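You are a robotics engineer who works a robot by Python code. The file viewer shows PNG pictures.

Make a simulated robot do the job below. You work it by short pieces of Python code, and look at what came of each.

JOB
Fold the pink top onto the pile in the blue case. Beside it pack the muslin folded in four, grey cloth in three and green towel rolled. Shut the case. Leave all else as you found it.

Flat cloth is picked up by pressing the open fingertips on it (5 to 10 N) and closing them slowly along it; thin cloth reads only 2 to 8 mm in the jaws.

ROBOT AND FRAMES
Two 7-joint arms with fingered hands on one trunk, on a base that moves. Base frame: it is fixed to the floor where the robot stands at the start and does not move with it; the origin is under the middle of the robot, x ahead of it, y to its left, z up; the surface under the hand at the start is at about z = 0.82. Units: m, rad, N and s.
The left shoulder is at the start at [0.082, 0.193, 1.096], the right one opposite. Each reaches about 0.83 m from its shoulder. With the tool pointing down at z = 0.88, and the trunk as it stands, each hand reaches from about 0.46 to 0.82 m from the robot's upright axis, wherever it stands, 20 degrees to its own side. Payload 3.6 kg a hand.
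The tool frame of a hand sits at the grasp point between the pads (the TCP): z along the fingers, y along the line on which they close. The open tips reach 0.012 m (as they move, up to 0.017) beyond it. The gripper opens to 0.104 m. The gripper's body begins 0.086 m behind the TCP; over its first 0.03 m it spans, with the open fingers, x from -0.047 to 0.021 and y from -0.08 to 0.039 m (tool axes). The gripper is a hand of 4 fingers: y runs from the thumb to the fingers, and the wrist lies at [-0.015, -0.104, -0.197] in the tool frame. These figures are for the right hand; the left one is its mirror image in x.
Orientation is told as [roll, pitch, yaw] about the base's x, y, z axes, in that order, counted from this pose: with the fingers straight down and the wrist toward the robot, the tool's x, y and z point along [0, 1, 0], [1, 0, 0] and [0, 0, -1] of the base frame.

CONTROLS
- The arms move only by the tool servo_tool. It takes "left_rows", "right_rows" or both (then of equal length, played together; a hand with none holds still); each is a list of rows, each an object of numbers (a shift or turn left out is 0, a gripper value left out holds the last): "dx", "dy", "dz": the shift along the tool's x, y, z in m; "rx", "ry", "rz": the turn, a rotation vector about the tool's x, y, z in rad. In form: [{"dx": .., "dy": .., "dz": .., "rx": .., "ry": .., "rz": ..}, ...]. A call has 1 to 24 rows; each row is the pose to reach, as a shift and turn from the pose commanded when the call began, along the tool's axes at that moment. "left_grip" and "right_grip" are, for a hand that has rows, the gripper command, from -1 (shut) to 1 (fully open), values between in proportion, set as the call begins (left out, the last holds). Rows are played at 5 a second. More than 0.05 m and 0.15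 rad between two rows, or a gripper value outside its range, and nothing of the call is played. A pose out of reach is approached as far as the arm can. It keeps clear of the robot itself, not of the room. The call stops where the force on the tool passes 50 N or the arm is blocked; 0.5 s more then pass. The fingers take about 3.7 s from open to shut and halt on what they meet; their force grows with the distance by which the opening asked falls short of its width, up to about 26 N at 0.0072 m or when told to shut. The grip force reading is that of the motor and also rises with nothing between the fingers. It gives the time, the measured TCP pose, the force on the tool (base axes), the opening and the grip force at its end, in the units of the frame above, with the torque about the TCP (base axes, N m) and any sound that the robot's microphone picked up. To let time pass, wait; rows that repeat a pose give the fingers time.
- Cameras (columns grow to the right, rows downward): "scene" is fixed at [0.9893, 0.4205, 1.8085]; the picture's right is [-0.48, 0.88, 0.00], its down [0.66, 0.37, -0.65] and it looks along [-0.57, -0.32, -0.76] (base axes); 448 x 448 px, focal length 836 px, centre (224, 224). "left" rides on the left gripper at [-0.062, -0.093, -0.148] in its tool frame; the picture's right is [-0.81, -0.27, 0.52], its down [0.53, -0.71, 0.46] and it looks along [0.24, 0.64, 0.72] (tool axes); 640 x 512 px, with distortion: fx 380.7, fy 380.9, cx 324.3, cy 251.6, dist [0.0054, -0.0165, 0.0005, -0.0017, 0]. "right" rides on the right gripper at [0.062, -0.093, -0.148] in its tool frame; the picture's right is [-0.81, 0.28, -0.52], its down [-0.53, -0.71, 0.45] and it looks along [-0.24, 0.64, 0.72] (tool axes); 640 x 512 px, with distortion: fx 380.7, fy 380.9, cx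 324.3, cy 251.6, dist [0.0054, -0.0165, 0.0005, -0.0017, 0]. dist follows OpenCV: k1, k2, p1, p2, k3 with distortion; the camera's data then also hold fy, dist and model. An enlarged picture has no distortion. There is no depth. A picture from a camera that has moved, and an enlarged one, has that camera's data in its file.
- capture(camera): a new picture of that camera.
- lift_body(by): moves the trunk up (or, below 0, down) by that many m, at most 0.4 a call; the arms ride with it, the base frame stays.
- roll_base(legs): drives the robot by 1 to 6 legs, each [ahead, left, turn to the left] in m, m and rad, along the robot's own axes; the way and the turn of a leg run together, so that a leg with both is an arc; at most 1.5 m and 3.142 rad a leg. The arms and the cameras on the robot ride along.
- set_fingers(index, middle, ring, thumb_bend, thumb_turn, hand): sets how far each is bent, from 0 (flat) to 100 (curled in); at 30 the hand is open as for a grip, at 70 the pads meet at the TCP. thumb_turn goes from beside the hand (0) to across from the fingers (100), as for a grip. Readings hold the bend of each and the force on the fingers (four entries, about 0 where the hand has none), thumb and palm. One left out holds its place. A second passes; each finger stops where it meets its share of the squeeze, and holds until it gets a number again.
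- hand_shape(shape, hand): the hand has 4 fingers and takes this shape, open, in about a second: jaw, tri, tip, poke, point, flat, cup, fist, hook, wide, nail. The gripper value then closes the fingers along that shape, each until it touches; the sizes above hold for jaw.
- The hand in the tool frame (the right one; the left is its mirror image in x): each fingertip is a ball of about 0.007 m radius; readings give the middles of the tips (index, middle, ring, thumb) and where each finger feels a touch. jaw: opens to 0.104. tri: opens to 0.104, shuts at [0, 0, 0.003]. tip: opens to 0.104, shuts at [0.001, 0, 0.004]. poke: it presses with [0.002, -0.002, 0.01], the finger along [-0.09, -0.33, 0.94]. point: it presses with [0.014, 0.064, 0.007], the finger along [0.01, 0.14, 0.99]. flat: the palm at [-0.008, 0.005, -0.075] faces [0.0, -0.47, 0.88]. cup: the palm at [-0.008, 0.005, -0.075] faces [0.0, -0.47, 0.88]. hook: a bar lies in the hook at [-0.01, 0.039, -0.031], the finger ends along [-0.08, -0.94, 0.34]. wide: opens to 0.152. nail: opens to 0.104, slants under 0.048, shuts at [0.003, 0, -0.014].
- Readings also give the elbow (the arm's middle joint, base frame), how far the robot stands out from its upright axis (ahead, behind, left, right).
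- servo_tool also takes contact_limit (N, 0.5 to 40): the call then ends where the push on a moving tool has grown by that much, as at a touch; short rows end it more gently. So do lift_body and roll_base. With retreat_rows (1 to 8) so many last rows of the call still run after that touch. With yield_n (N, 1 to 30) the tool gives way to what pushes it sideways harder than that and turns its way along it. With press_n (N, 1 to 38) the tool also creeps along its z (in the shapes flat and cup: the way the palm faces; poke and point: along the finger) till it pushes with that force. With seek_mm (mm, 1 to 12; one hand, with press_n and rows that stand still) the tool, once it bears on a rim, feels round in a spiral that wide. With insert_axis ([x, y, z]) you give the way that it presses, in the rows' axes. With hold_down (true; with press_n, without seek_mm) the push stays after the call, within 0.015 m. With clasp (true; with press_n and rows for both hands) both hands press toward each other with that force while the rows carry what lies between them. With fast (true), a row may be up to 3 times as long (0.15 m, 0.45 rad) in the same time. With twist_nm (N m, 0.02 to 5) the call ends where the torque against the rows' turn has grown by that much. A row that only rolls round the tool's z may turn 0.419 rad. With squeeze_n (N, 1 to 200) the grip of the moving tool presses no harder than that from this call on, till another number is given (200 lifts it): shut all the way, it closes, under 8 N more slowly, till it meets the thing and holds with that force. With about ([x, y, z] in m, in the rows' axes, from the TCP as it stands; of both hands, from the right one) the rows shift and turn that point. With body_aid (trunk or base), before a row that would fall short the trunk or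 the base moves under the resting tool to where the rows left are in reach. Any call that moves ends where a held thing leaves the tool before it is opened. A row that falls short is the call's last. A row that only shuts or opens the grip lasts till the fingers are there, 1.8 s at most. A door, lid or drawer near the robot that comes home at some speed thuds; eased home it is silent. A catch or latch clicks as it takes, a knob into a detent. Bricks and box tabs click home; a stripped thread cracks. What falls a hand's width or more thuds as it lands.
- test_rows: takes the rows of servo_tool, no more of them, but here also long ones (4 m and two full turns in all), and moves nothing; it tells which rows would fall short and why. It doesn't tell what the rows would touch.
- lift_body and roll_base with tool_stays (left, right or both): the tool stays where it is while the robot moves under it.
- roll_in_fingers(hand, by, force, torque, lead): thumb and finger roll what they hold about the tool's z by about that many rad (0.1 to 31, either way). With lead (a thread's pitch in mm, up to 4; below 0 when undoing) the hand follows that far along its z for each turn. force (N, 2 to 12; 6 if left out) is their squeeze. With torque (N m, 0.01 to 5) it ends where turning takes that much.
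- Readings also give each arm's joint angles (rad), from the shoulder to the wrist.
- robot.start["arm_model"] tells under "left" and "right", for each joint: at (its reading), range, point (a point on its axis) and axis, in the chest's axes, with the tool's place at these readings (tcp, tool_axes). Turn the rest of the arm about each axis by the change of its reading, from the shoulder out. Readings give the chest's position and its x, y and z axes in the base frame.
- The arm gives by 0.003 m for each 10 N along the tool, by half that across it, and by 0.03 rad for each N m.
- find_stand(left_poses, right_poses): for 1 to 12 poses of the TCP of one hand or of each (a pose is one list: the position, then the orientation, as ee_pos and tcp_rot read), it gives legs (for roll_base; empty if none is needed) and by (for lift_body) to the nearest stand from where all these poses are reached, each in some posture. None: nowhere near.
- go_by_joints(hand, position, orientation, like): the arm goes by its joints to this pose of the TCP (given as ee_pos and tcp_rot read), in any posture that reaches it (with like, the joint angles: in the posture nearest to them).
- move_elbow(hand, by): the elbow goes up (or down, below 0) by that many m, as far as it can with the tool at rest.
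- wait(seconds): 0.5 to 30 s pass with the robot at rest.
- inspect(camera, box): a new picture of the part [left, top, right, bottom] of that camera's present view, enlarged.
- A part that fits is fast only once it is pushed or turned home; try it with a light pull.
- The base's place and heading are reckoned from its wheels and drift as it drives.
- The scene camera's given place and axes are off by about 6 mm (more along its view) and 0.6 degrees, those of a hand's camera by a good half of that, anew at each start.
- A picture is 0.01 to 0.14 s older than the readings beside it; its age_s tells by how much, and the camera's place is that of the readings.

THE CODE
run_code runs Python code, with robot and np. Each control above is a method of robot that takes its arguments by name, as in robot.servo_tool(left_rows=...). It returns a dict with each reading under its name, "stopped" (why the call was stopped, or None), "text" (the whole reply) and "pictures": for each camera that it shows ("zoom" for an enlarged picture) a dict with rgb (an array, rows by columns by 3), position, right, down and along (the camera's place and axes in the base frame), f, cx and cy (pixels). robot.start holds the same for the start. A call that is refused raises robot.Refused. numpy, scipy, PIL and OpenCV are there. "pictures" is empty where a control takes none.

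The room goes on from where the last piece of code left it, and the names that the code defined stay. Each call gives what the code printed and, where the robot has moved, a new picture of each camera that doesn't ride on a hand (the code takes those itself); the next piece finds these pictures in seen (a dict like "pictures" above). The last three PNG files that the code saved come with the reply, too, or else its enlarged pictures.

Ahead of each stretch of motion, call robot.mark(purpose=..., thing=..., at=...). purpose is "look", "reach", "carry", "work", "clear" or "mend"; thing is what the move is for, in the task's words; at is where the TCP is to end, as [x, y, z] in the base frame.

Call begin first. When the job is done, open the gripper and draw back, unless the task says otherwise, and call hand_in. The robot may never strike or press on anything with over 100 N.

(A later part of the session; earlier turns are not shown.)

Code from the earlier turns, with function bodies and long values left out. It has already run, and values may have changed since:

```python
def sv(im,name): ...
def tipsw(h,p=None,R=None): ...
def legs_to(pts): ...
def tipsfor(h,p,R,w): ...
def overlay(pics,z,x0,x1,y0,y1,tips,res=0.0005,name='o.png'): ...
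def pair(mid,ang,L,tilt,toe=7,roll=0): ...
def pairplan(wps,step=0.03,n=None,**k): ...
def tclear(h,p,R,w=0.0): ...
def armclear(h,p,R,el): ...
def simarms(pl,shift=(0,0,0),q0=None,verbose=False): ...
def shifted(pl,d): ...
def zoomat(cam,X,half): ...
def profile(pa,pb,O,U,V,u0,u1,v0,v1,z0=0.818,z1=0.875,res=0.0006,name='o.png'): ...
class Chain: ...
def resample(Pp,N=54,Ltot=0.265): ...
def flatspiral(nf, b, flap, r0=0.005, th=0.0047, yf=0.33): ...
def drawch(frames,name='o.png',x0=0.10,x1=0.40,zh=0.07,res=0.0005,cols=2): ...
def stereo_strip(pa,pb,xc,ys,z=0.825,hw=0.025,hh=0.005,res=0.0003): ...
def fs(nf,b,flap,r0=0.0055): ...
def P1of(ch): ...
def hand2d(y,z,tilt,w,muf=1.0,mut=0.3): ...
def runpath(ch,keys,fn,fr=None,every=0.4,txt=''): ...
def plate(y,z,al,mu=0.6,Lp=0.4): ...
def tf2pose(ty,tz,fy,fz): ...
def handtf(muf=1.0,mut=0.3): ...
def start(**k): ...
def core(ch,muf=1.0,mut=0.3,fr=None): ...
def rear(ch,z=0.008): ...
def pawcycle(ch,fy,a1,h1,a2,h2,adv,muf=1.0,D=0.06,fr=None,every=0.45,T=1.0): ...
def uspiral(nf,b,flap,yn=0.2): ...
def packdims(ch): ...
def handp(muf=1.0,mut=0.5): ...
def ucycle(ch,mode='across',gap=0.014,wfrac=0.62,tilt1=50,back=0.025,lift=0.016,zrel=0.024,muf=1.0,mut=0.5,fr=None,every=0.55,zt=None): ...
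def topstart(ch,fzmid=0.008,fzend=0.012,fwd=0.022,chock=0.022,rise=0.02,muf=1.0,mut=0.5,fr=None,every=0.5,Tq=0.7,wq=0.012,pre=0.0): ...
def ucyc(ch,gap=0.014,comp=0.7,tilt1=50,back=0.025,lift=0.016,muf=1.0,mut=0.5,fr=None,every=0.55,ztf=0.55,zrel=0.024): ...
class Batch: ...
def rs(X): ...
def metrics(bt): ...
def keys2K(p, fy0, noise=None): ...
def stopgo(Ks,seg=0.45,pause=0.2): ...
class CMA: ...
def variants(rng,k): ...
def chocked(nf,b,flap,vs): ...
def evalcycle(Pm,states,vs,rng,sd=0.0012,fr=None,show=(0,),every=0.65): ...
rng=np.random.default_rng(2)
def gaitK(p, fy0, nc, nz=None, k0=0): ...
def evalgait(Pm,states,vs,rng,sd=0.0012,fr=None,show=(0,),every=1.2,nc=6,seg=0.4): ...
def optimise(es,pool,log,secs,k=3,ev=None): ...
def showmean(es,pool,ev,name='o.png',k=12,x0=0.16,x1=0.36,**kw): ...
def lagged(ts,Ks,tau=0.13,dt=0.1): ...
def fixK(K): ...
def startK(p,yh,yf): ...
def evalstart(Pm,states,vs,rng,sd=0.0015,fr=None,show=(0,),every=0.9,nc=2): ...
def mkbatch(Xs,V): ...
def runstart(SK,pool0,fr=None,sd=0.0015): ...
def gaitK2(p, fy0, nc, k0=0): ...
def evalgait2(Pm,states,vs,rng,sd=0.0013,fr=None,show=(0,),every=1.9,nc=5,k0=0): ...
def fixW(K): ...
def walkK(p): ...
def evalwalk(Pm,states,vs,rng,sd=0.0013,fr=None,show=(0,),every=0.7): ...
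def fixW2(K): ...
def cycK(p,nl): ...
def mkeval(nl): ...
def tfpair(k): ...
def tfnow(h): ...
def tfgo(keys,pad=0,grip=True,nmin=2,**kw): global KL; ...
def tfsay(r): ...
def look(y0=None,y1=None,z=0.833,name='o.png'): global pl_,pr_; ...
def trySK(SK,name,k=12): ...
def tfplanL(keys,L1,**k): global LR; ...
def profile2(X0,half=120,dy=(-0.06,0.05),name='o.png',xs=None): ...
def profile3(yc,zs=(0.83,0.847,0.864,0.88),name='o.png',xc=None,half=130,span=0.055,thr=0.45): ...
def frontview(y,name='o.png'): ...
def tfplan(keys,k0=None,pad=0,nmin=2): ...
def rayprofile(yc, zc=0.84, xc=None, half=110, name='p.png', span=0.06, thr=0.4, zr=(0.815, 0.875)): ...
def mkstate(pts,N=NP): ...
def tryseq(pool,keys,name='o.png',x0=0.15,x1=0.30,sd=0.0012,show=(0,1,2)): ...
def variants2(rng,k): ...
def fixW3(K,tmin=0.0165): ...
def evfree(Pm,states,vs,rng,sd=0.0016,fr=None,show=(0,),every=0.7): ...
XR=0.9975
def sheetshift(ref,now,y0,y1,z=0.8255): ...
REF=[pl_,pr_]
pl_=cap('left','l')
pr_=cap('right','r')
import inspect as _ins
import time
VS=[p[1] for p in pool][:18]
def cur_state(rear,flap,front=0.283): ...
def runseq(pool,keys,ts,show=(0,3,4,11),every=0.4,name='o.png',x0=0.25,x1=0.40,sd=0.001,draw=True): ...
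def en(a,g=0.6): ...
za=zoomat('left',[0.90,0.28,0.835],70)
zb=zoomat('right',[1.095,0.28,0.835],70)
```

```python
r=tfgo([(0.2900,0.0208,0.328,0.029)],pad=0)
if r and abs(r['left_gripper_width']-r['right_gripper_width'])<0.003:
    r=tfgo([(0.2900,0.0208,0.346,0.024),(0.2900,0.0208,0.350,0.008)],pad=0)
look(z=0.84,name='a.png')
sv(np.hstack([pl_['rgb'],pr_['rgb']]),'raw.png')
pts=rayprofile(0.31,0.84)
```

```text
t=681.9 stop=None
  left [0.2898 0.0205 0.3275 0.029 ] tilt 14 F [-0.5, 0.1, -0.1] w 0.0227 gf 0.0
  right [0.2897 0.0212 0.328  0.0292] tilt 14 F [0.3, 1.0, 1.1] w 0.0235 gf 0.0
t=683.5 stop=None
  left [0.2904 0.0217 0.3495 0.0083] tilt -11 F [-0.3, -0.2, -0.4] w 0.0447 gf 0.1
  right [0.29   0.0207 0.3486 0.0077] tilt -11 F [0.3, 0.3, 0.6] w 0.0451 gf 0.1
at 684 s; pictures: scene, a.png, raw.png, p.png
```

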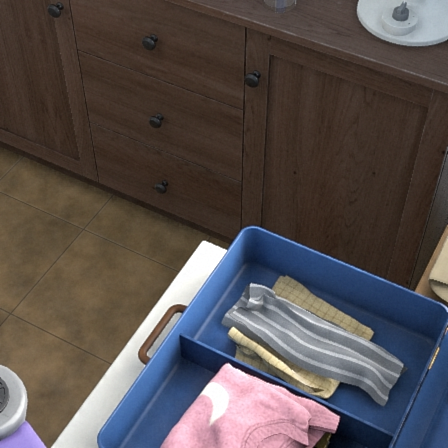

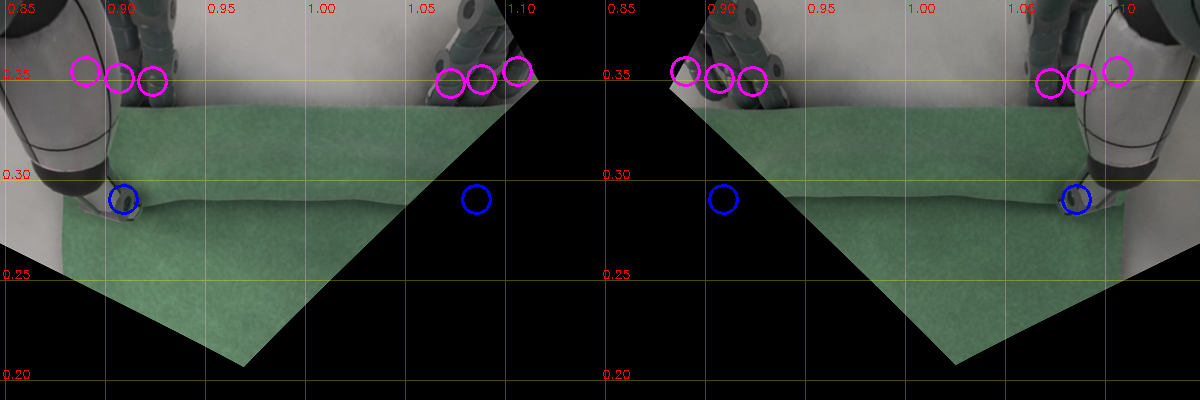

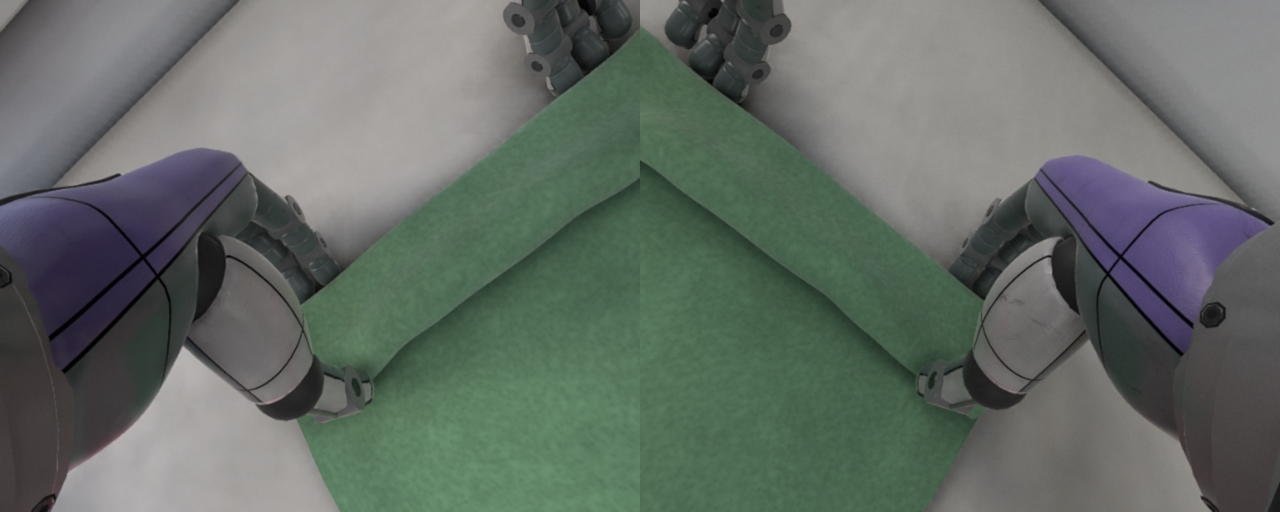

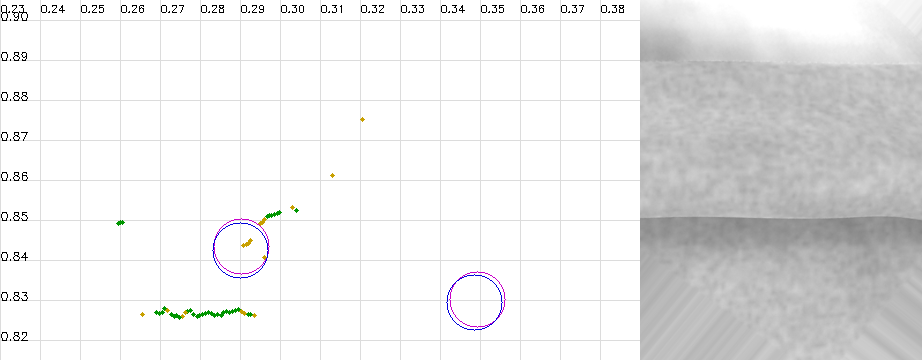

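```python
cases=[(r_,f_) for r_ in (0.335,0.338,0.341) for f_ in (0.020,0.027)]
Xs=[cur_state(*cases[i%6],front=0.283+0.0015*(i//6)) for i in range(18)]
bt=mkbatch(Xs,VS)
K0=np.array([0.290,0.021,0.349,0.008])
bt.play([0,0.08,0.8],np.array([[[0.291,0.031,0.353,0.008],[0.2905,0.0215,0.352,0.008],K0]]*18))
poolD=[((bt.X(i),K0,None),VS[i]) for i in range(18) if bt.turns()[i]>0.9]
print(len(poolD),np.round(metrics(bt)[:,2:4],3).T, np.round(bt.Z[:,-1].real,3))
t0=time.time()
k1=[(0.292,0.024,0.343,0.008),(0.284,0.019,0.320,0.022),(0.252,0.016,0.305,0.026),(0.252,0.016,0.29,0.027),(0.24,0.06,0.29,0.06),(0.24,0.06,0.29,0.06)]
runseq(poolD,k1,[0.6,1.6,2.6,3.2,3.6,4.6],x0=0.22,x1=0.37,every=0.5);print(time.time()-t0)
```

```text
18 [[0.285 0.286 0.285 0.286 0.285 0.286 0.286 0.287 0.286 0.287 0.286 0.287 0.288 0.289 0.288 0.289 0.288 0.289]
 [0.334 0.333 0.337 0.337 0.339 0.339 0.334 0.334 0.336 0.336 0.339 0.339 0.334 0.333 0.337 0.337 0.34  0.339]] [0.303 0.31  0.303 0.31  0.303 0.31  0.304 0.312 0.304 0.311 0.304 0.311 0.306 0.313 0.306 0.313 0.306 0.313]
turns [0.5 0.5 0.5 0.5 0.5 0.5 0.5 0.5 0.5 0.5 0.5 0.5 0.5 0.5 0.5 0.5 0.5 0.5]
front [0.308 0.315 0.287 0.311 0.265 0.263 0.31  0.313 0.309 0.316 0.309 0.31  0.309 0.303 0.309 0.311 0.277 0.314]
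rear [0.356 0.363 0.34  0.363 0.318 0.321 0.356 0.361 0.357 0.365 0.359 0.361 0.354 0.348 0.356 0.36  0.334 0.366]
hem [0.308 0.315 0.287 0.311 0.265 0.263 0.31  0.313 0.309 0.316 0.309 0.31  0.309 0.303 0.309 0.311 0.277 0.314]
2.0498361587524414
at 684 s; pictures: o.png
```

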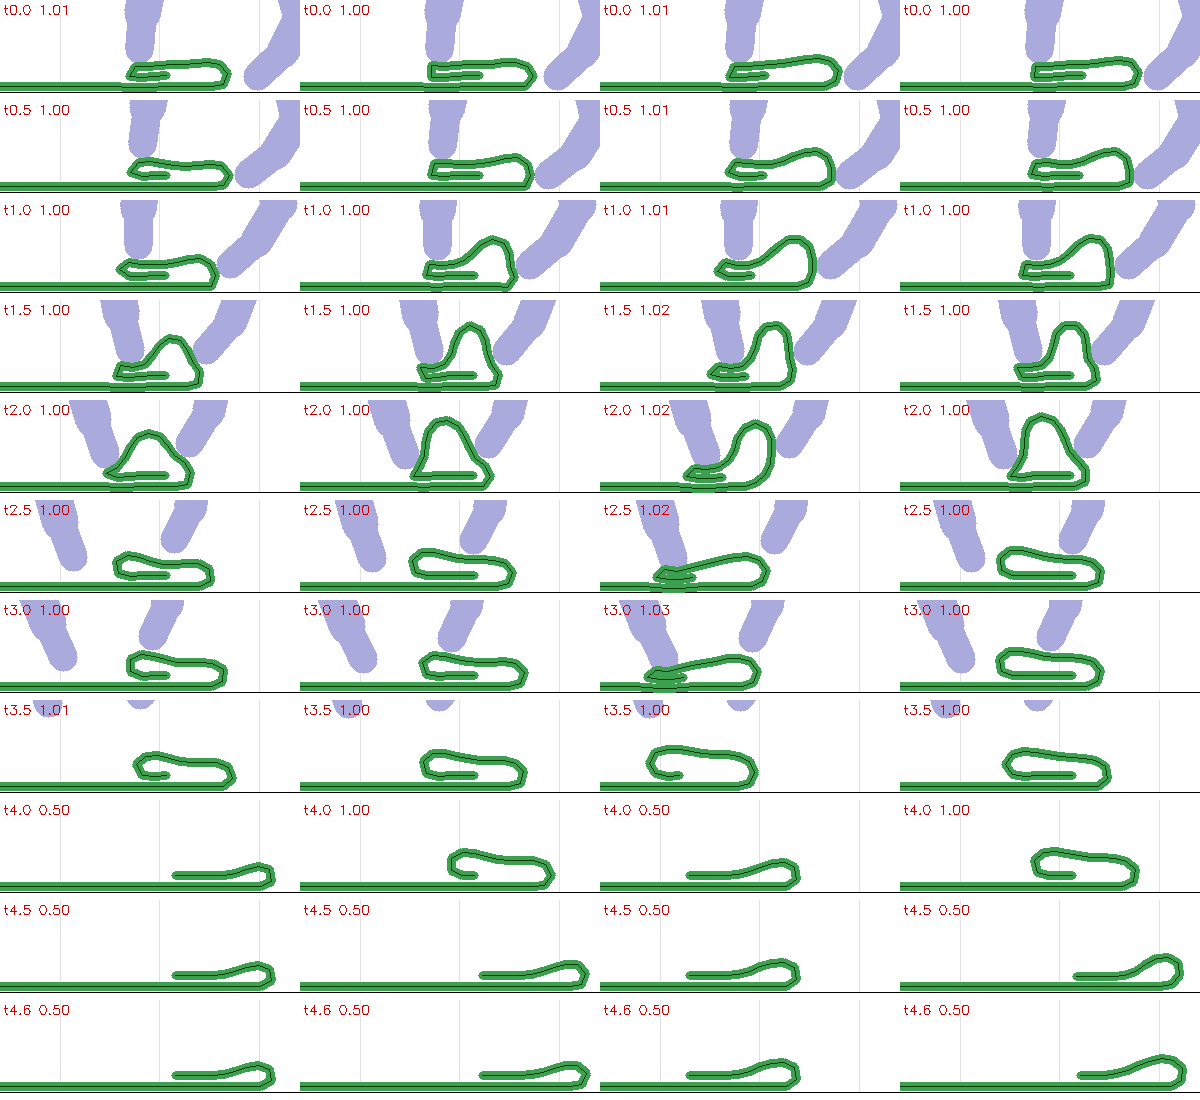

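```python
import os
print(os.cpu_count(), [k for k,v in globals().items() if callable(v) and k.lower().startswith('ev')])
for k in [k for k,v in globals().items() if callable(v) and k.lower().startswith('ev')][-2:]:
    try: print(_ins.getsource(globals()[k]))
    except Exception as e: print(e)
```

```text
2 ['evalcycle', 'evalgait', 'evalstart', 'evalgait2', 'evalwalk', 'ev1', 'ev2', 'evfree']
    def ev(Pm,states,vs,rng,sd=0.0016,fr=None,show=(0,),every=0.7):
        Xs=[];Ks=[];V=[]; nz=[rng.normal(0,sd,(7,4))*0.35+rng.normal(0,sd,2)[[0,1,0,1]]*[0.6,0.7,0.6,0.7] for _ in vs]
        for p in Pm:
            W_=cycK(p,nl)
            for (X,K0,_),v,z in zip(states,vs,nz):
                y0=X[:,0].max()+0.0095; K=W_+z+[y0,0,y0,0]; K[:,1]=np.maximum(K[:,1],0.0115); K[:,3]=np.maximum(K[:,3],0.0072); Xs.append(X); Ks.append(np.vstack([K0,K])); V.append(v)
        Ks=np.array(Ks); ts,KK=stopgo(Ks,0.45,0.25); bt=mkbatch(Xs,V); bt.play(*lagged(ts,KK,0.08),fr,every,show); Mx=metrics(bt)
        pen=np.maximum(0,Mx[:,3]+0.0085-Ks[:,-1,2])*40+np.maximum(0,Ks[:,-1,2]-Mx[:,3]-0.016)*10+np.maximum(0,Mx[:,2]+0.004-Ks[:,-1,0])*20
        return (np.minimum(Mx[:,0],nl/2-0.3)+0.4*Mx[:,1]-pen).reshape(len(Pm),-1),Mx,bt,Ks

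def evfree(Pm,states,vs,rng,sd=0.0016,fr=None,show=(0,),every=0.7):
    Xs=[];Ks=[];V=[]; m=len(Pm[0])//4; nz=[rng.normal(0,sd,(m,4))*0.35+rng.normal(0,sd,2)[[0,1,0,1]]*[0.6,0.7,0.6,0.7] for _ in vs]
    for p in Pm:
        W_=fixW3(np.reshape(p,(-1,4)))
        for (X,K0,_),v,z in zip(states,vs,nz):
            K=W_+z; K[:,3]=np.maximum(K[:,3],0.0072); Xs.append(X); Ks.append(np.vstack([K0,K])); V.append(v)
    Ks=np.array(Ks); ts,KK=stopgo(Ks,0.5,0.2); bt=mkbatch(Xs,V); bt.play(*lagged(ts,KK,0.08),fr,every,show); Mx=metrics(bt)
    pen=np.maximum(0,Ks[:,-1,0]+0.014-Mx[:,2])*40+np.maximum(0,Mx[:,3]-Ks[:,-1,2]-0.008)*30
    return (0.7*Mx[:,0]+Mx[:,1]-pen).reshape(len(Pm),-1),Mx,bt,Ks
at 684 s; pictures: none, as the robot has not moved
```

```python
def fixK(W_,tmin=-20,tmax=40,dmin=0.027,zt=0.0158):
    W_=np.array(W_,float).copy(); pen=0
    for k in W_:
        o=k.copy(); k[1]=np.clip(k[1],zt,0.06); k[3]=np.clip(k[3],0.0078,0.06)
        D=(k[2]-k[0])+1j*(k[3]-k[1]); d=np.clip(abs(D),dmin,0.11); a=np.clip(np.angle(D),np.radians(tmin),np.radians(tmax))
        c=(k[0]+k[2])/2+1j*(k[1]+k[3])/2; D=d*np.exp(1j*a)/2; k[:]=[(c-D).real,(c-D).imag,(c+D).real,(c+D).imag]
        up=max(0,zt-k[1],0.0078-k[3]); k[[1,3]]+=up; pen+=np.abs(k-o).sum()
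    return W_,pen
def selfpen(bt):
    Zs=bt.Z; d=np.abs(Zs[:,:,None]-Zs[:,None,:]); I=np.arange(bt.N); d[:,np.abs(I[:,None]-I[None,:])<3]=1
    return np.maximum(0,0.0036-d.min((1,2)))
def evS(Pm,states,vs,rng,sd=0.0015,fr=None,show=(0,),every=0.7,mode='pin',seg=0.55):
    Xs=[];Ks=[];V=[];P0=[]; m=len(Pm[0])//4; nz=[rng.normal(0,sd,(m,4))*0.35+rng.normal(0,sd,2)[[0,1,0,1]]*[0.7,0.6,0.7,0.6] for _ in vs]
    for p in Pm:
        W_,pn=fixK(np.reshape(p,(-1,4)))
        for (X,K0,_),v,z in zip(states,vs,nz):
            K=W_+z; K[:,3]=np.maximum(K[:,3],0.0072); Xs.append(X); Ks.append(np.vstack([K0,K,K[-1]])); V.append(v); P0.append(pn)
    Ks=np.array(Ks); ts,KK=stopgo(Ks,seg,0.2); bt=mkbatch(Xs,V); bt.play(*lagged(ts,KK,0.08),fr,every,show); Mx=metrics(bt)
    pen=np.array(P0)*3+selfpen(bt)*100+np.maximum(0,Mx[:,3]-Ks[:,-1,2]-0.010)*30
    return (0.8*Mx[:,0]+Mx[:,1]-pen).reshape(len(Pm),-1),Mx,bt,Ks
x0a=np.array([(0.276,0.020,0.344,0.008),(0.298,0.017,0.338,0.008),(0.290,0.017,0.322,0.020),(0.255,0.016,0.305,0.028),(0.24,0.016,0.29,0.028)]).ravel()
x0b=np.array([(0.296,0.022,0.344,0.008),(0.300,0.018,0.330,0.010),(0.286,0.017,0.315,0.022),(0.255,0.016,0.300,0.028),(0.24,0.016,0.285,0.028)]).ravel()
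esA=CMA(x0a,np.tile([0.006,0.003,0.005,0.004],5),24,1); esB=CMA(x0b,np.tile([0.006,0.003,0.005,0.004],5),24,2); lgA=[]; lgB=[]
t0=time.time(); optimise(esA,poolD,lgA,45,3,evS); optimise(esB,poolD,lgB,45,3,evS); print(time.time()-t0)
```

```text
12 0.88 [(2.63, 3.75), (3.17, 3.7), (2.72, 3.7), (3.0, 3.87), (3.15, 3.8), (3.39, 3.79), (2.56, 3.52), (3.37, 4.06)]
11 1.18 [(2.37, 2.93), (2.62, 2.86), (2.45, 3.3), (2.51, 3.25), (2.7, 3.22), (2.74, 3.56), (2.88, 3.6), (2.67, 3.28)]
93.700355052948
at 684 s; pictures: none, as the robot has not moved
```

```python
t0=time.time(); optimise(esA,poolD,lgA,110,3,evS); optimise(esB,poolD,lgB,110,3,evS); print(time.time()-t0)
def showS(es,pool,name='o.png',x0=0.22,x1=0.37,show=(0,3,4,11),ev=evS,p=None):
    p=es.mean() if p is None else np.ravel(p); fr={}; sc,Mx,bt,Ks=ev([p],[q[0] for q in pool],[q[1] for q in pool],rng,fr=fr,show=show,every=0.375)
    print(np.round(fixK(p.reshape(-1,4))[0],4)); print('N',np.round(Mx[:,0],2)); print('pot',np.round(Mx[:,1],2)); print('front',np.round(Mx[:,2],3)); print('rear',np.round(Mx[:,3],3))
    n=len(fr[show[0]]); drawch([fr[b][i] for i in range(n) for b in show],name,x0=x0,x1=x1,zh=0.05,cols=len(show),res=0.0005); return bt,Ks
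showS(esA,poolD,'a.png'); showS(esB,poolD,'b.png');
```

```text
38 1.21 [(3.78, 4.26), (2.66, 3.73), (3.05, 3.88), (3.82, 4.29), (3.22, 3.75), (3.41, 3.77), (3.45, 4.08), (3.32, 3.53)]
36 1.09 [(3.63, 3.94), (3.1, 3.81), (3.29, 3.82), (3.05, 3.79), (3.27, 3.95), (3.14, 3.7), (3.48, 3.85), (3.42, 3.83)]
224.11370134353638
[[0.2547 0.0158 0.3296 0.0078]
 [0.3253 0.0158 0.3553 0.0078]
 [0.2658 0.0186 0.3355 0.0078]
 [0.2551 0.0168 0.3016 0.024 ]
 [0.2293 0.0158 0.2821 0.0229]]
N [1.11 1.57 1.59 1.64 1.53 1.66 1.63 1.11 1.61 1.66 1.63 1.64 1.1  1.61 1.57 1.11 1.6  1.62]
pot [2.26 2.62 2.88 2.74 2.63 2.74 2.73 1.93 2.58 2.77 2.82 2.74 2.28 2.53 2.49 2.12 2.79 2.67]
front [0.262 0.248 0.255 0.246 0.249 0.246 0.248 0.249 0.25  0.245 0.248 0.245 0.256 0.247 0.245 0.253 0.252 0.245]
rear [0.301 0.283 0.286 0.278 0.282 0.278 0.282 0.297 0.287 0.277 0.279 0.278 0.294 0.285 0.285 0.295 0.285 0.279]
[[0.2616 0.0158 0.3321 0.0078]
 [0.3098 0.0158 0.3455 0.0078]
 [0.2771 0.0158 0.3242 0.0239]
 [0.2483 0.0158 0.3047 0.0195]
 [0.2446 0.0283 0.2985 0.0272]]
N [1.6  1.42 1.45 1.69 1.09 1.65 1.57 1.63 1.55 1.64 1.54 1.64 0.93 1.54 1.45 1.64 1.46 1.68]
pot [2.8  2.39 2.52 2.74 2.   2.66 2.58 2.49 2.49 2.38 2.5  2.58 2.06 2.52 2.52 2.85 2.53 2.72]
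front [0.269 0.26  0.266 0.267 0.258 0.265 0.261 0.265 0.262 0.262 0.262 0.262 0.279 0.262 0.262 0.266 0.264 0.266]
rear [0.301 0.296 0.3   0.299 0.301 0.299 0.296 0.305 0.298 0.303 0.297 0.298 0.322 0.297 0.296 0.296 0.298 0.299]
at 684 s; pictures: a.png, b.png
```

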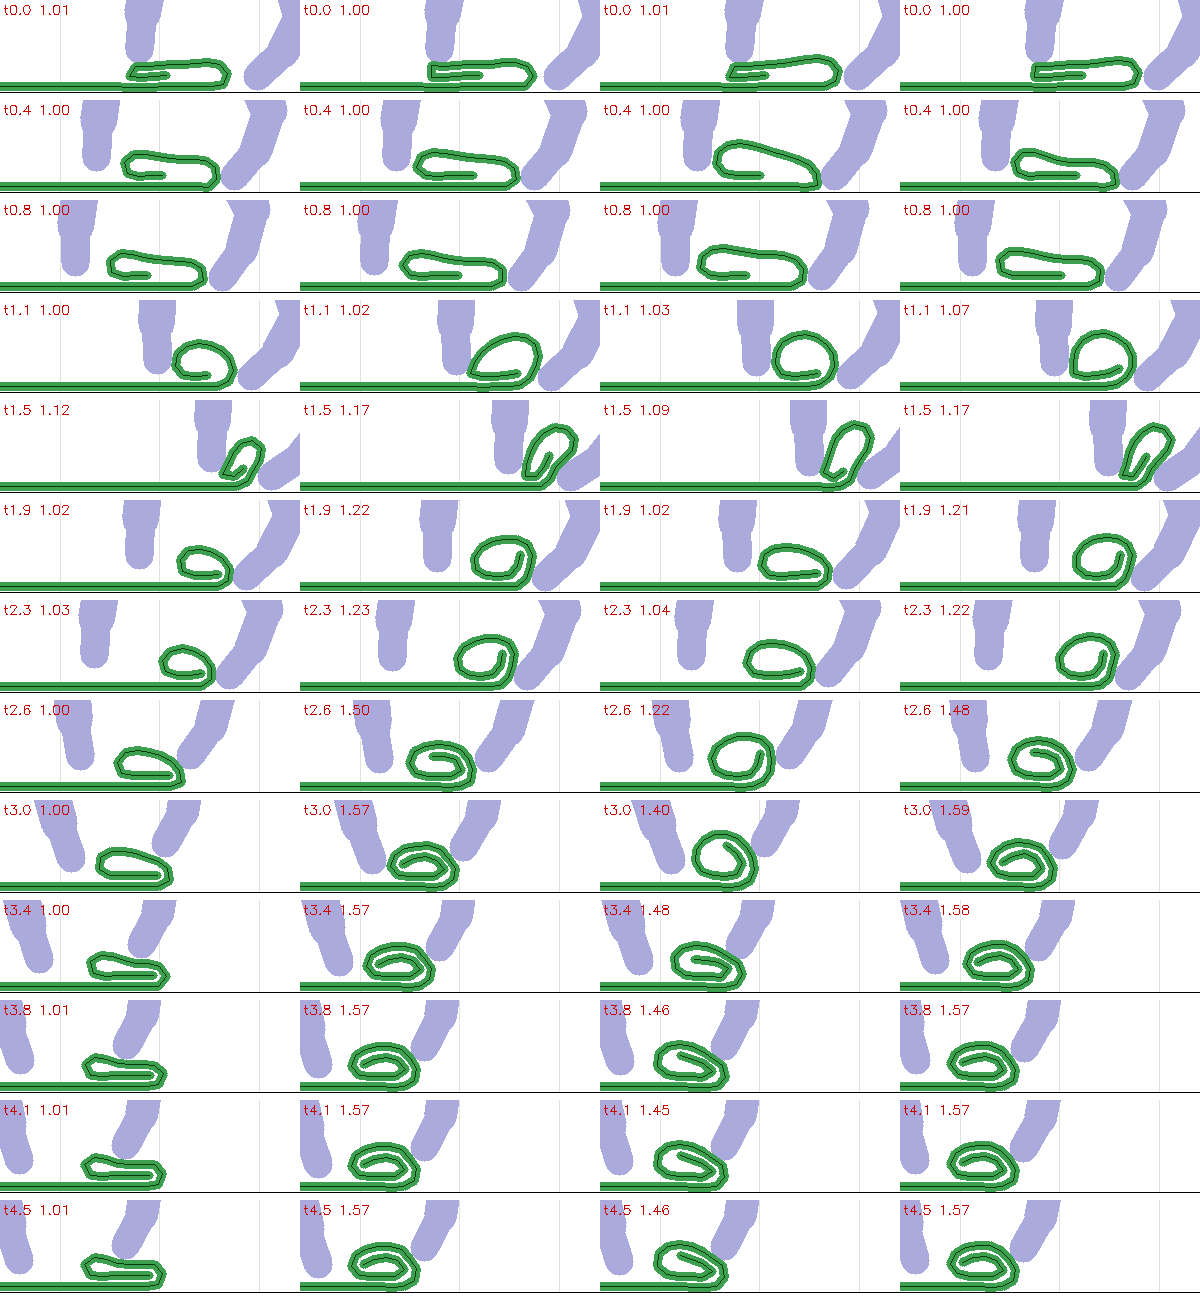

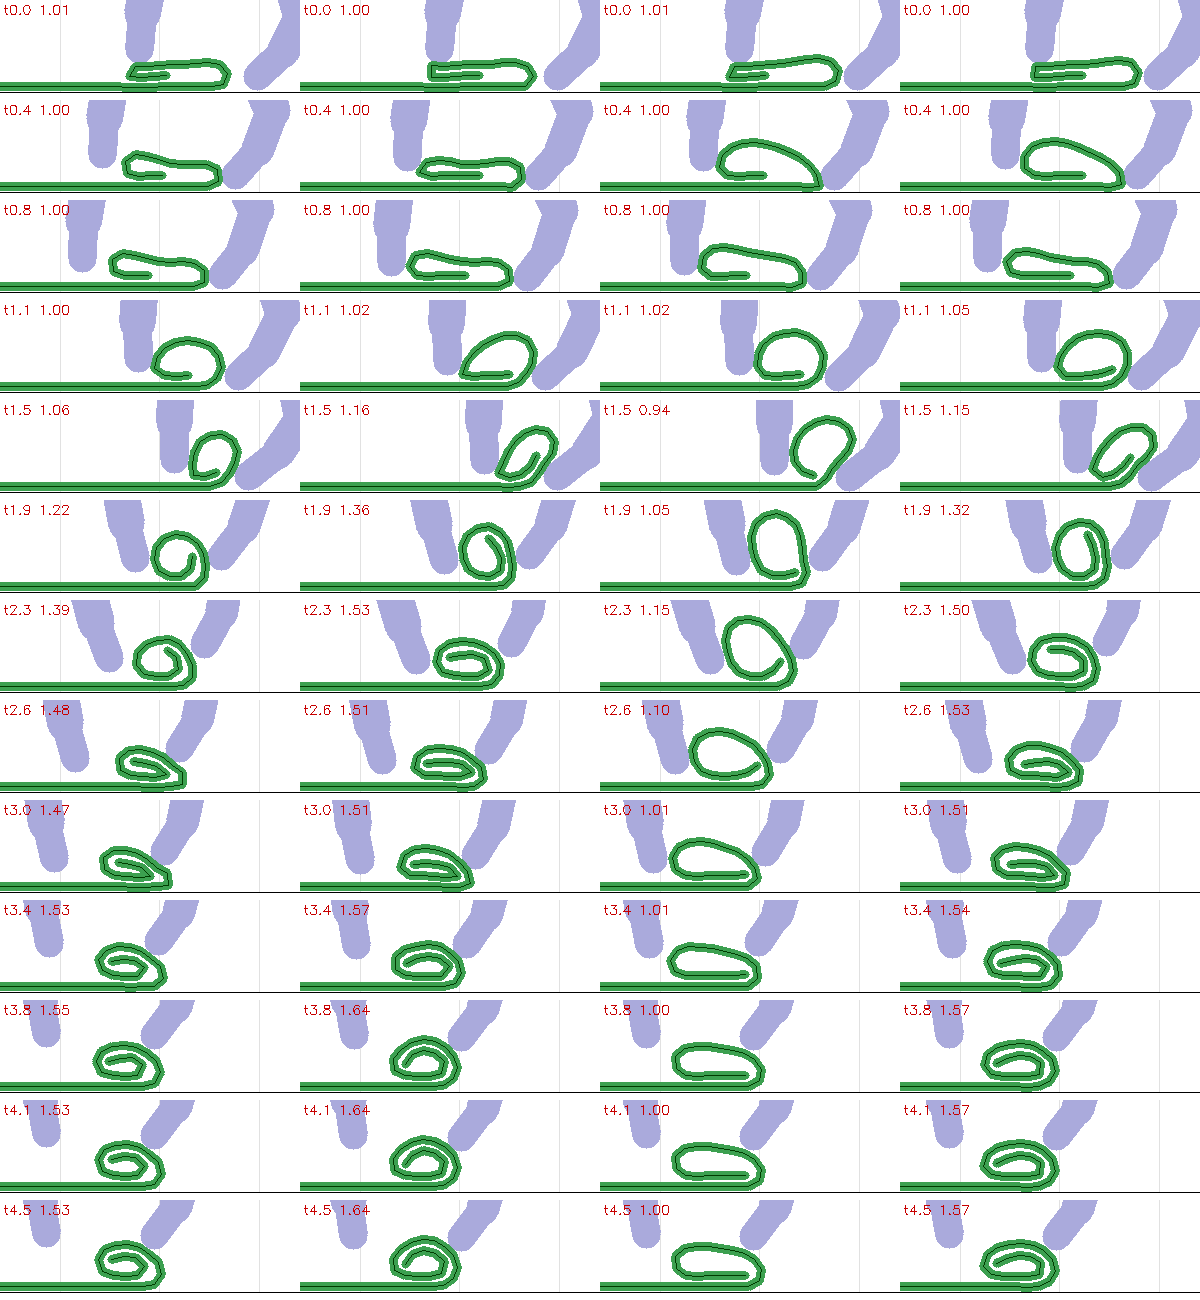

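```python
r=tfgo([(0.280,0.0208,0.343,0.008),(0.258,0.0175,0.330,0.0085)],pad=0)
look(z=0.84,name='a.png')
sv(np.hstack([pl_['rgb'],pr_['rgb']]),'raw.png')
pts=rayprofile(0.30,0.84)
```

```text
t=685.6 stop=None
  left [0.2579 0.0179 0.3293 0.0098] tilt -6 F [0.0, 0.1, -0.8] w 0.0565 gf 0.0
  right [0.2575 0.0184 0.3299 0.0085] tilt -6 F [-0.2, 0.8, 0.8] w 0.0559 gf 0.0
at 686 s; pictures: scene, a.png, raw.png, p.png
```

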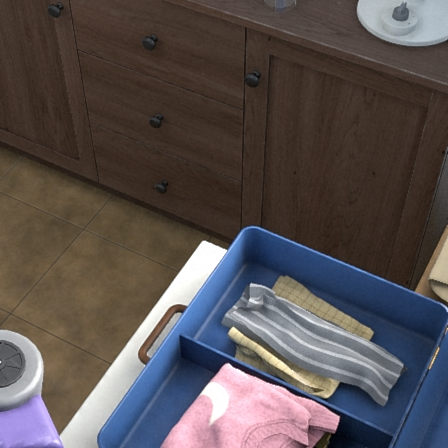

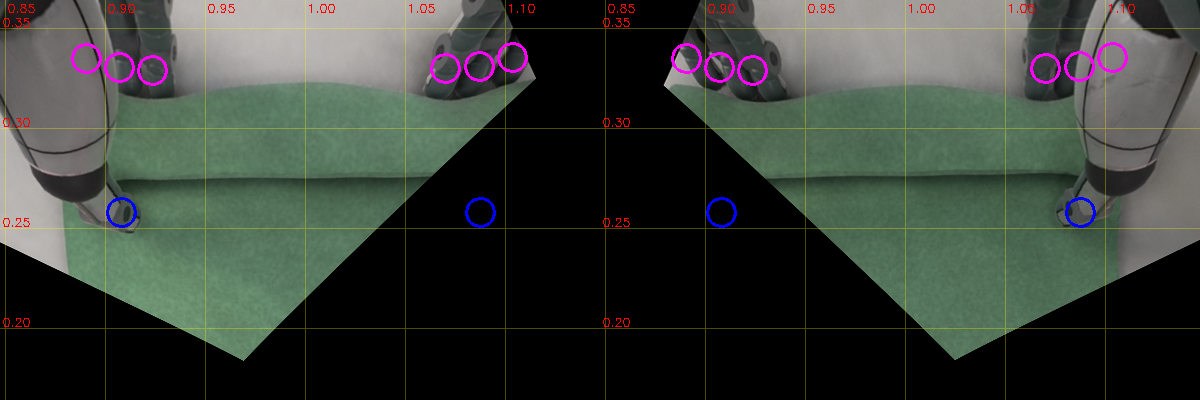

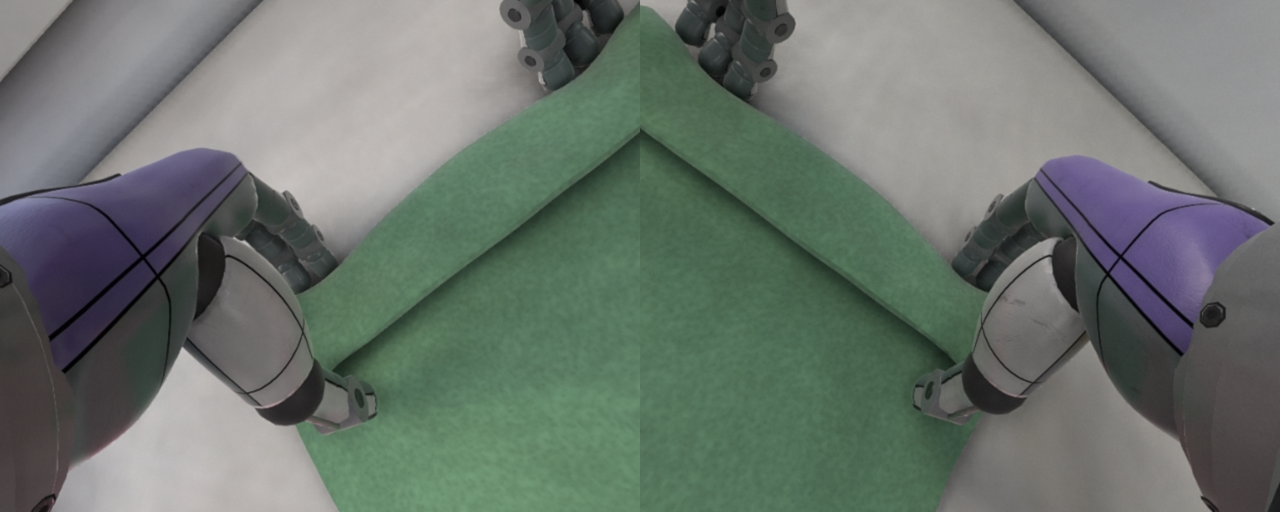

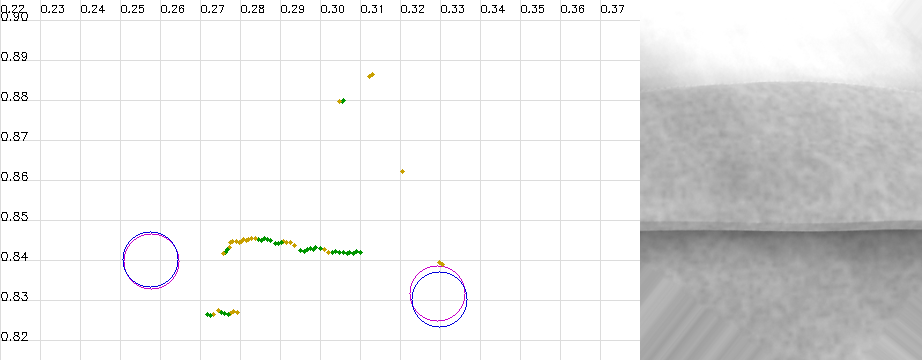

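```python
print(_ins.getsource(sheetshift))
try: print(sheetshift(REF,[pl_,pr_],0.20,0.26))
except Exception as e: print('err',e)
print(type(REF[0]), REF[0].get('position') if isinstance(REF[0],dict) else None)
```

```text
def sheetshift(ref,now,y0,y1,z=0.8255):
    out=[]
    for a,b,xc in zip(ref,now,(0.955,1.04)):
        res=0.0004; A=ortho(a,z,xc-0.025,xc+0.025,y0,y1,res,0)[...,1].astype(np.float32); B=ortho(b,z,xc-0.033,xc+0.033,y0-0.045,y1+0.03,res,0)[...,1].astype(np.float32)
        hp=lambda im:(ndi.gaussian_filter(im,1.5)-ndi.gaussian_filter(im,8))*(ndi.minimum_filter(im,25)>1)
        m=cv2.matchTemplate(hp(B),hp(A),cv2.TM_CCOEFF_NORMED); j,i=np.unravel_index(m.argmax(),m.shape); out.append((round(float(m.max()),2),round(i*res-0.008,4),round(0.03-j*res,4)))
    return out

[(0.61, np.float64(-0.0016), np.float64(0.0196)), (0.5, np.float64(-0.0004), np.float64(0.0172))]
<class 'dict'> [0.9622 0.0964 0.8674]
at 686 s; pictures: none, as the robot has not moved
```

```python
import textwrap
src=textwrap.dedent(_ins.getsource(Batch.step)).replace('lim=0.2*fn','lim=MUT*fn')
MUT=0.4; _ns={}; exec(src,globals(),_ns); Batch.step=_ns['step']
kk=[(0.280,0.0208,0.343,0.008),(0.258,0.018,0.3297,0.009),(0.258,0.018,0.3297,0.009)]
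for MUT in (0.3,0.5):
    print(MUT); bt,Ks=runseq(poolD,kk,[0.6,1.4,2.2],x0=0.22,x1=0.37,every=0.7,name='m%d.png'%(MUT*10)); print('tail',np.round(bt.Z[:,0].real-np.array([p[0][0][0,0] for p in poolD]),3))
```

```text
0.3
turns [1. 1. 1. 1. 1. 1. 1. 1. 1. 1. 1. 1. 1. 1. 1. 1. 1. 1.]
front [0.273 0.275 0.271 0.27  0.27  0.268 0.275 0.274 0.271 0.272 0.272 0.27  0.277 0.279 0.276 0.275 0.272 0.271]
rear [0.319 0.32  0.322 0.32  0.322 0.321 0.32  0.319 0.319 0.32  0.324 0.322 0.321 0.321 0.322 0.322 0.322 0.32 ]
hem [0.303 0.31  0.293 0.31  0.294 0.299 0.304 0.311 0.304 0.311 0.298 0.303 0.301 0.313 0.305 0.3   0.294 0.313]
tail [-0.    -0.    -0.009 -0.    -0.009 -0.01  -0.    -0.    -0.    -0.    -0.006 -0.008 -0.005 -0.    -0.    -0.012 -0.011 -0.   ]
0.5
turns [1. 1. 1. 1. 1. 1. 1. 1. 1. 1. 1. 1. 1. 1. 1. 1. 1. 1.]
front [0.274 0.275 0.273 0.271 0.271 0.27  0.275 0.273 0.273 0.272 0.271 0.27  0.278 0.28  0.274 0.274 0.272 0.272]
rear [0.32  0.32  0.323 0.321 0.324 0.325 0.319 0.319 0.321 0.321 0.323 0.322 0.322 0.322 0.32  0.321 0.323 0.322]
hem [0.303 0.31  0.295 0.31  0.296 0.308 0.304 0.312 0.304 0.311 0.298 0.304 0.306 0.313 0.306 0.299 0.295 0.313]
tail [-0.    -0.    -0.007 -0.    -0.006 -0.001 -0.    -0.    -0.    -0.    -0.005 -0.007 -0.     0.    -0.    -0.013 -0.01  -0.   ]
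at 686 s; pictures: m3.png, m5.png
```

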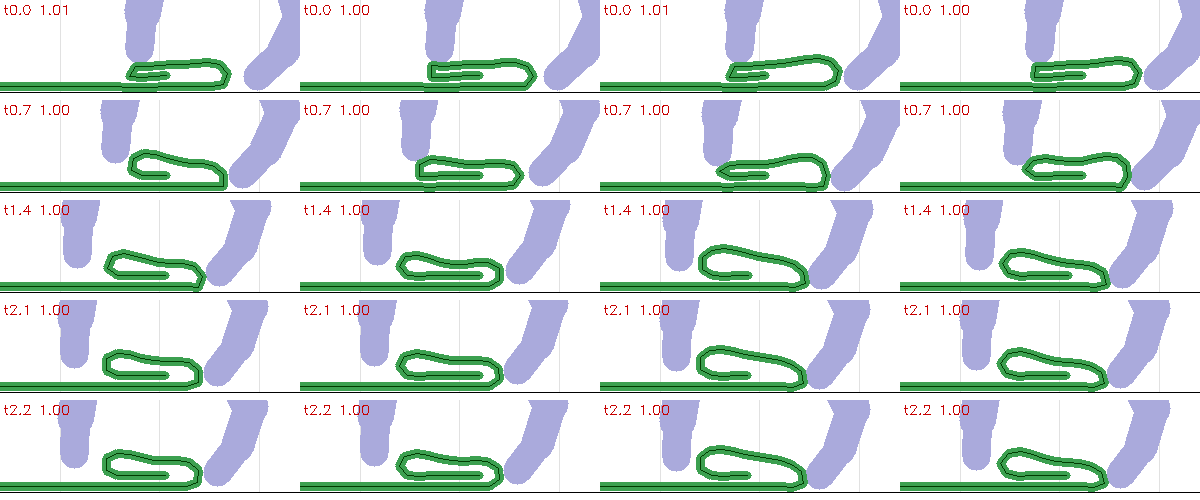

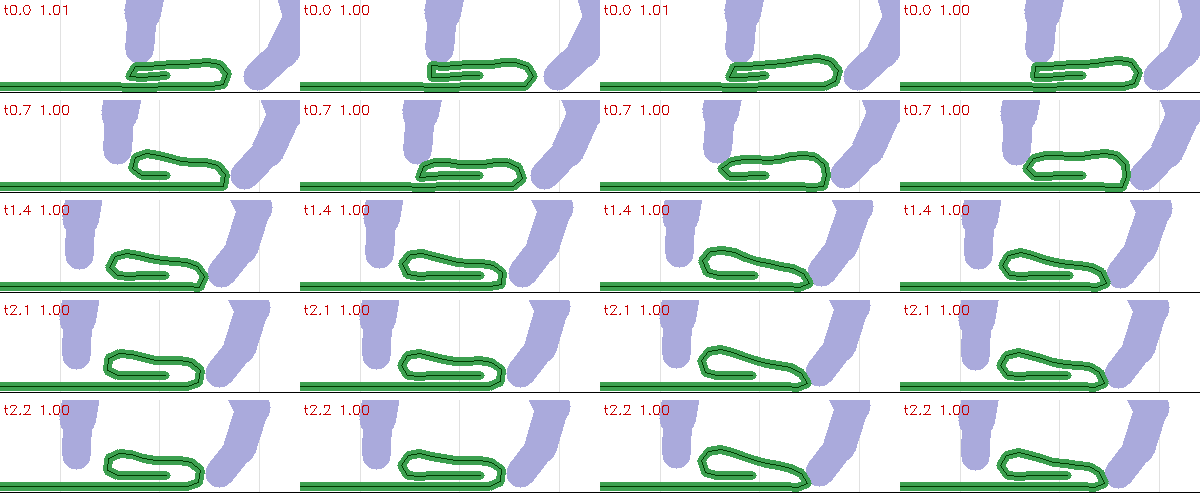

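```python
MUT=0.35
bt,Ks=runseq(poolD,kk,[0.6,1.4,2.2],draw=False)
poolE=[((bt.X(i),Ks[i,-1],None),poolD[i][1]) for i in range(18) if bt.Z[i,-1].real>0.298]; print(len(poolE))
evS8=lambda *a,**k: evS(*a,seg=0.75,**k)
x0a=np.array([(0.305,0.0165,0.338,0.008),(0.277,0.0165,0.324,0.020),(0.25,0.0165,0.304,0.022),(0.235,0.0165,0.288,0.026)]).ravel()
x0b=np.array([(0.290,0.0165,0.328,0.008),(0.283,0.0165,0.315,0.022),(0.25,0.0165,0.300,0.026),(0.235,0.0165,0.285,0.026)]).ravel()
esA=CMA(x0a,np.tile([0.005,0.002,0.004,0.003],4),20,1); esB=CMA(x0b,np.tile([0.005,0.002,0.004,0.003],4),20,2); lgA=[]; lgB=[]
t0=time.time(); optimise(esA,poolE,lgA,130,5,evS8); optimise(esB,poolE,lgB,130,5,evS8); print(time.time()-t0)
showS(esA,poolE,'a.png',ev=evS8); showS(esB,poolE,'b.png',ev=evS8);
```

```text
turns [1.   1.   1.   1.   1.   1.   1.   1.   1.   1.   1.   1.   1.   1.01 1.   1.   1.   1.  ]
front [0.274 0.275 0.271 0.27  0.269 0.27  0.276 0.275 0.274 0.272 0.269 0.27  0.277 0.278 0.274 0.275 0.272 0.272]
rear [0.32  0.321 0.322 0.32  0.321 0.323 0.322 0.32  0.321 0.32  0.319 0.322 0.321 0.32  0.32  0.322 0.323 0.321]
hem [0.303 0.31  0.294 0.31  0.293 0.301 0.304 0.311 0.304 0.311 0.304 0.303 0.306 0.313 0.305 0.313 0.295 0.313]
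15
25 0.84 [(4.22, 4.47), (3.92, 4.29), (3.43, 3.94), (3.61, 4.25), (4.06, 4.2), (3.99, 4.3), (4.0, 4.16), (3.7, 3.97)]
25 0.71 [(3.36, 3.69), (3.38, 3.65), (3.67, 3.8), (3.68, 3.81), (3.57, 3.69), (3.7, 3.82), (3.63, 3.85), (3.6, 3.9)]
269.35880422592163
[[0.3157 0.0158 0.3446 0.0078]
 [0.2689 0.0158 0.3141 0.0078]
 [0.2489 0.0158 0.3022 0.0217]
 [0.2354 0.018  0.2802 0.0282]]
N [1.67 0.96 1.4  2.   2.   1.65 1.98 2.03 2.02 1.91 1.63 1.91 1.6  1.64 1.91]
pot [2.65 1.77 2.12 2.9  3.14 2.54 3.04 2.91 2.96 2.82 2.72 2.9  2.54 2.49 2.7 ]
front [0.246 0.243 0.246 0.25  0.254 0.248 0.253 0.251 0.252 0.25  0.25  0.254 0.246 0.246 0.249]
rear [0.282 0.288 0.286 0.283 0.283 0.286 0.283 0.283 0.283 0.284 0.283 0.284 0.282 0.284 0.284]
[[0.2964 0.0158 0.3328 0.0078]
 [0.2775 0.0158 0.3179 0.0232]
 [0.2477 0.017  0.3017 0.0283]
 [0.2161 0.0158 0.2863 0.0283]]
N [1.6  1.63 1.77 1.62 1.61 1.61 1.77 1.89 1.77 1.11 1.63 1.63 1.61 1.61 1.62]
pot [2.53 2.35 2.45 2.29 2.57 2.49 2.62 2.68 2.55 1.94 2.68 2.3  2.37 2.35 2.27]
front [0.261 0.251 0.255 0.251 0.262 0.262 0.259 0.259 0.259 0.272 0.268 0.249 0.252 0.255 0.251]
rear [0.298 0.294 0.294 0.296 0.299 0.299 0.294 0.295 0.297 0.318 0.302 0.293 0.294 0.296 0.295]
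at 686 s; pictures: a.png, b.png
```

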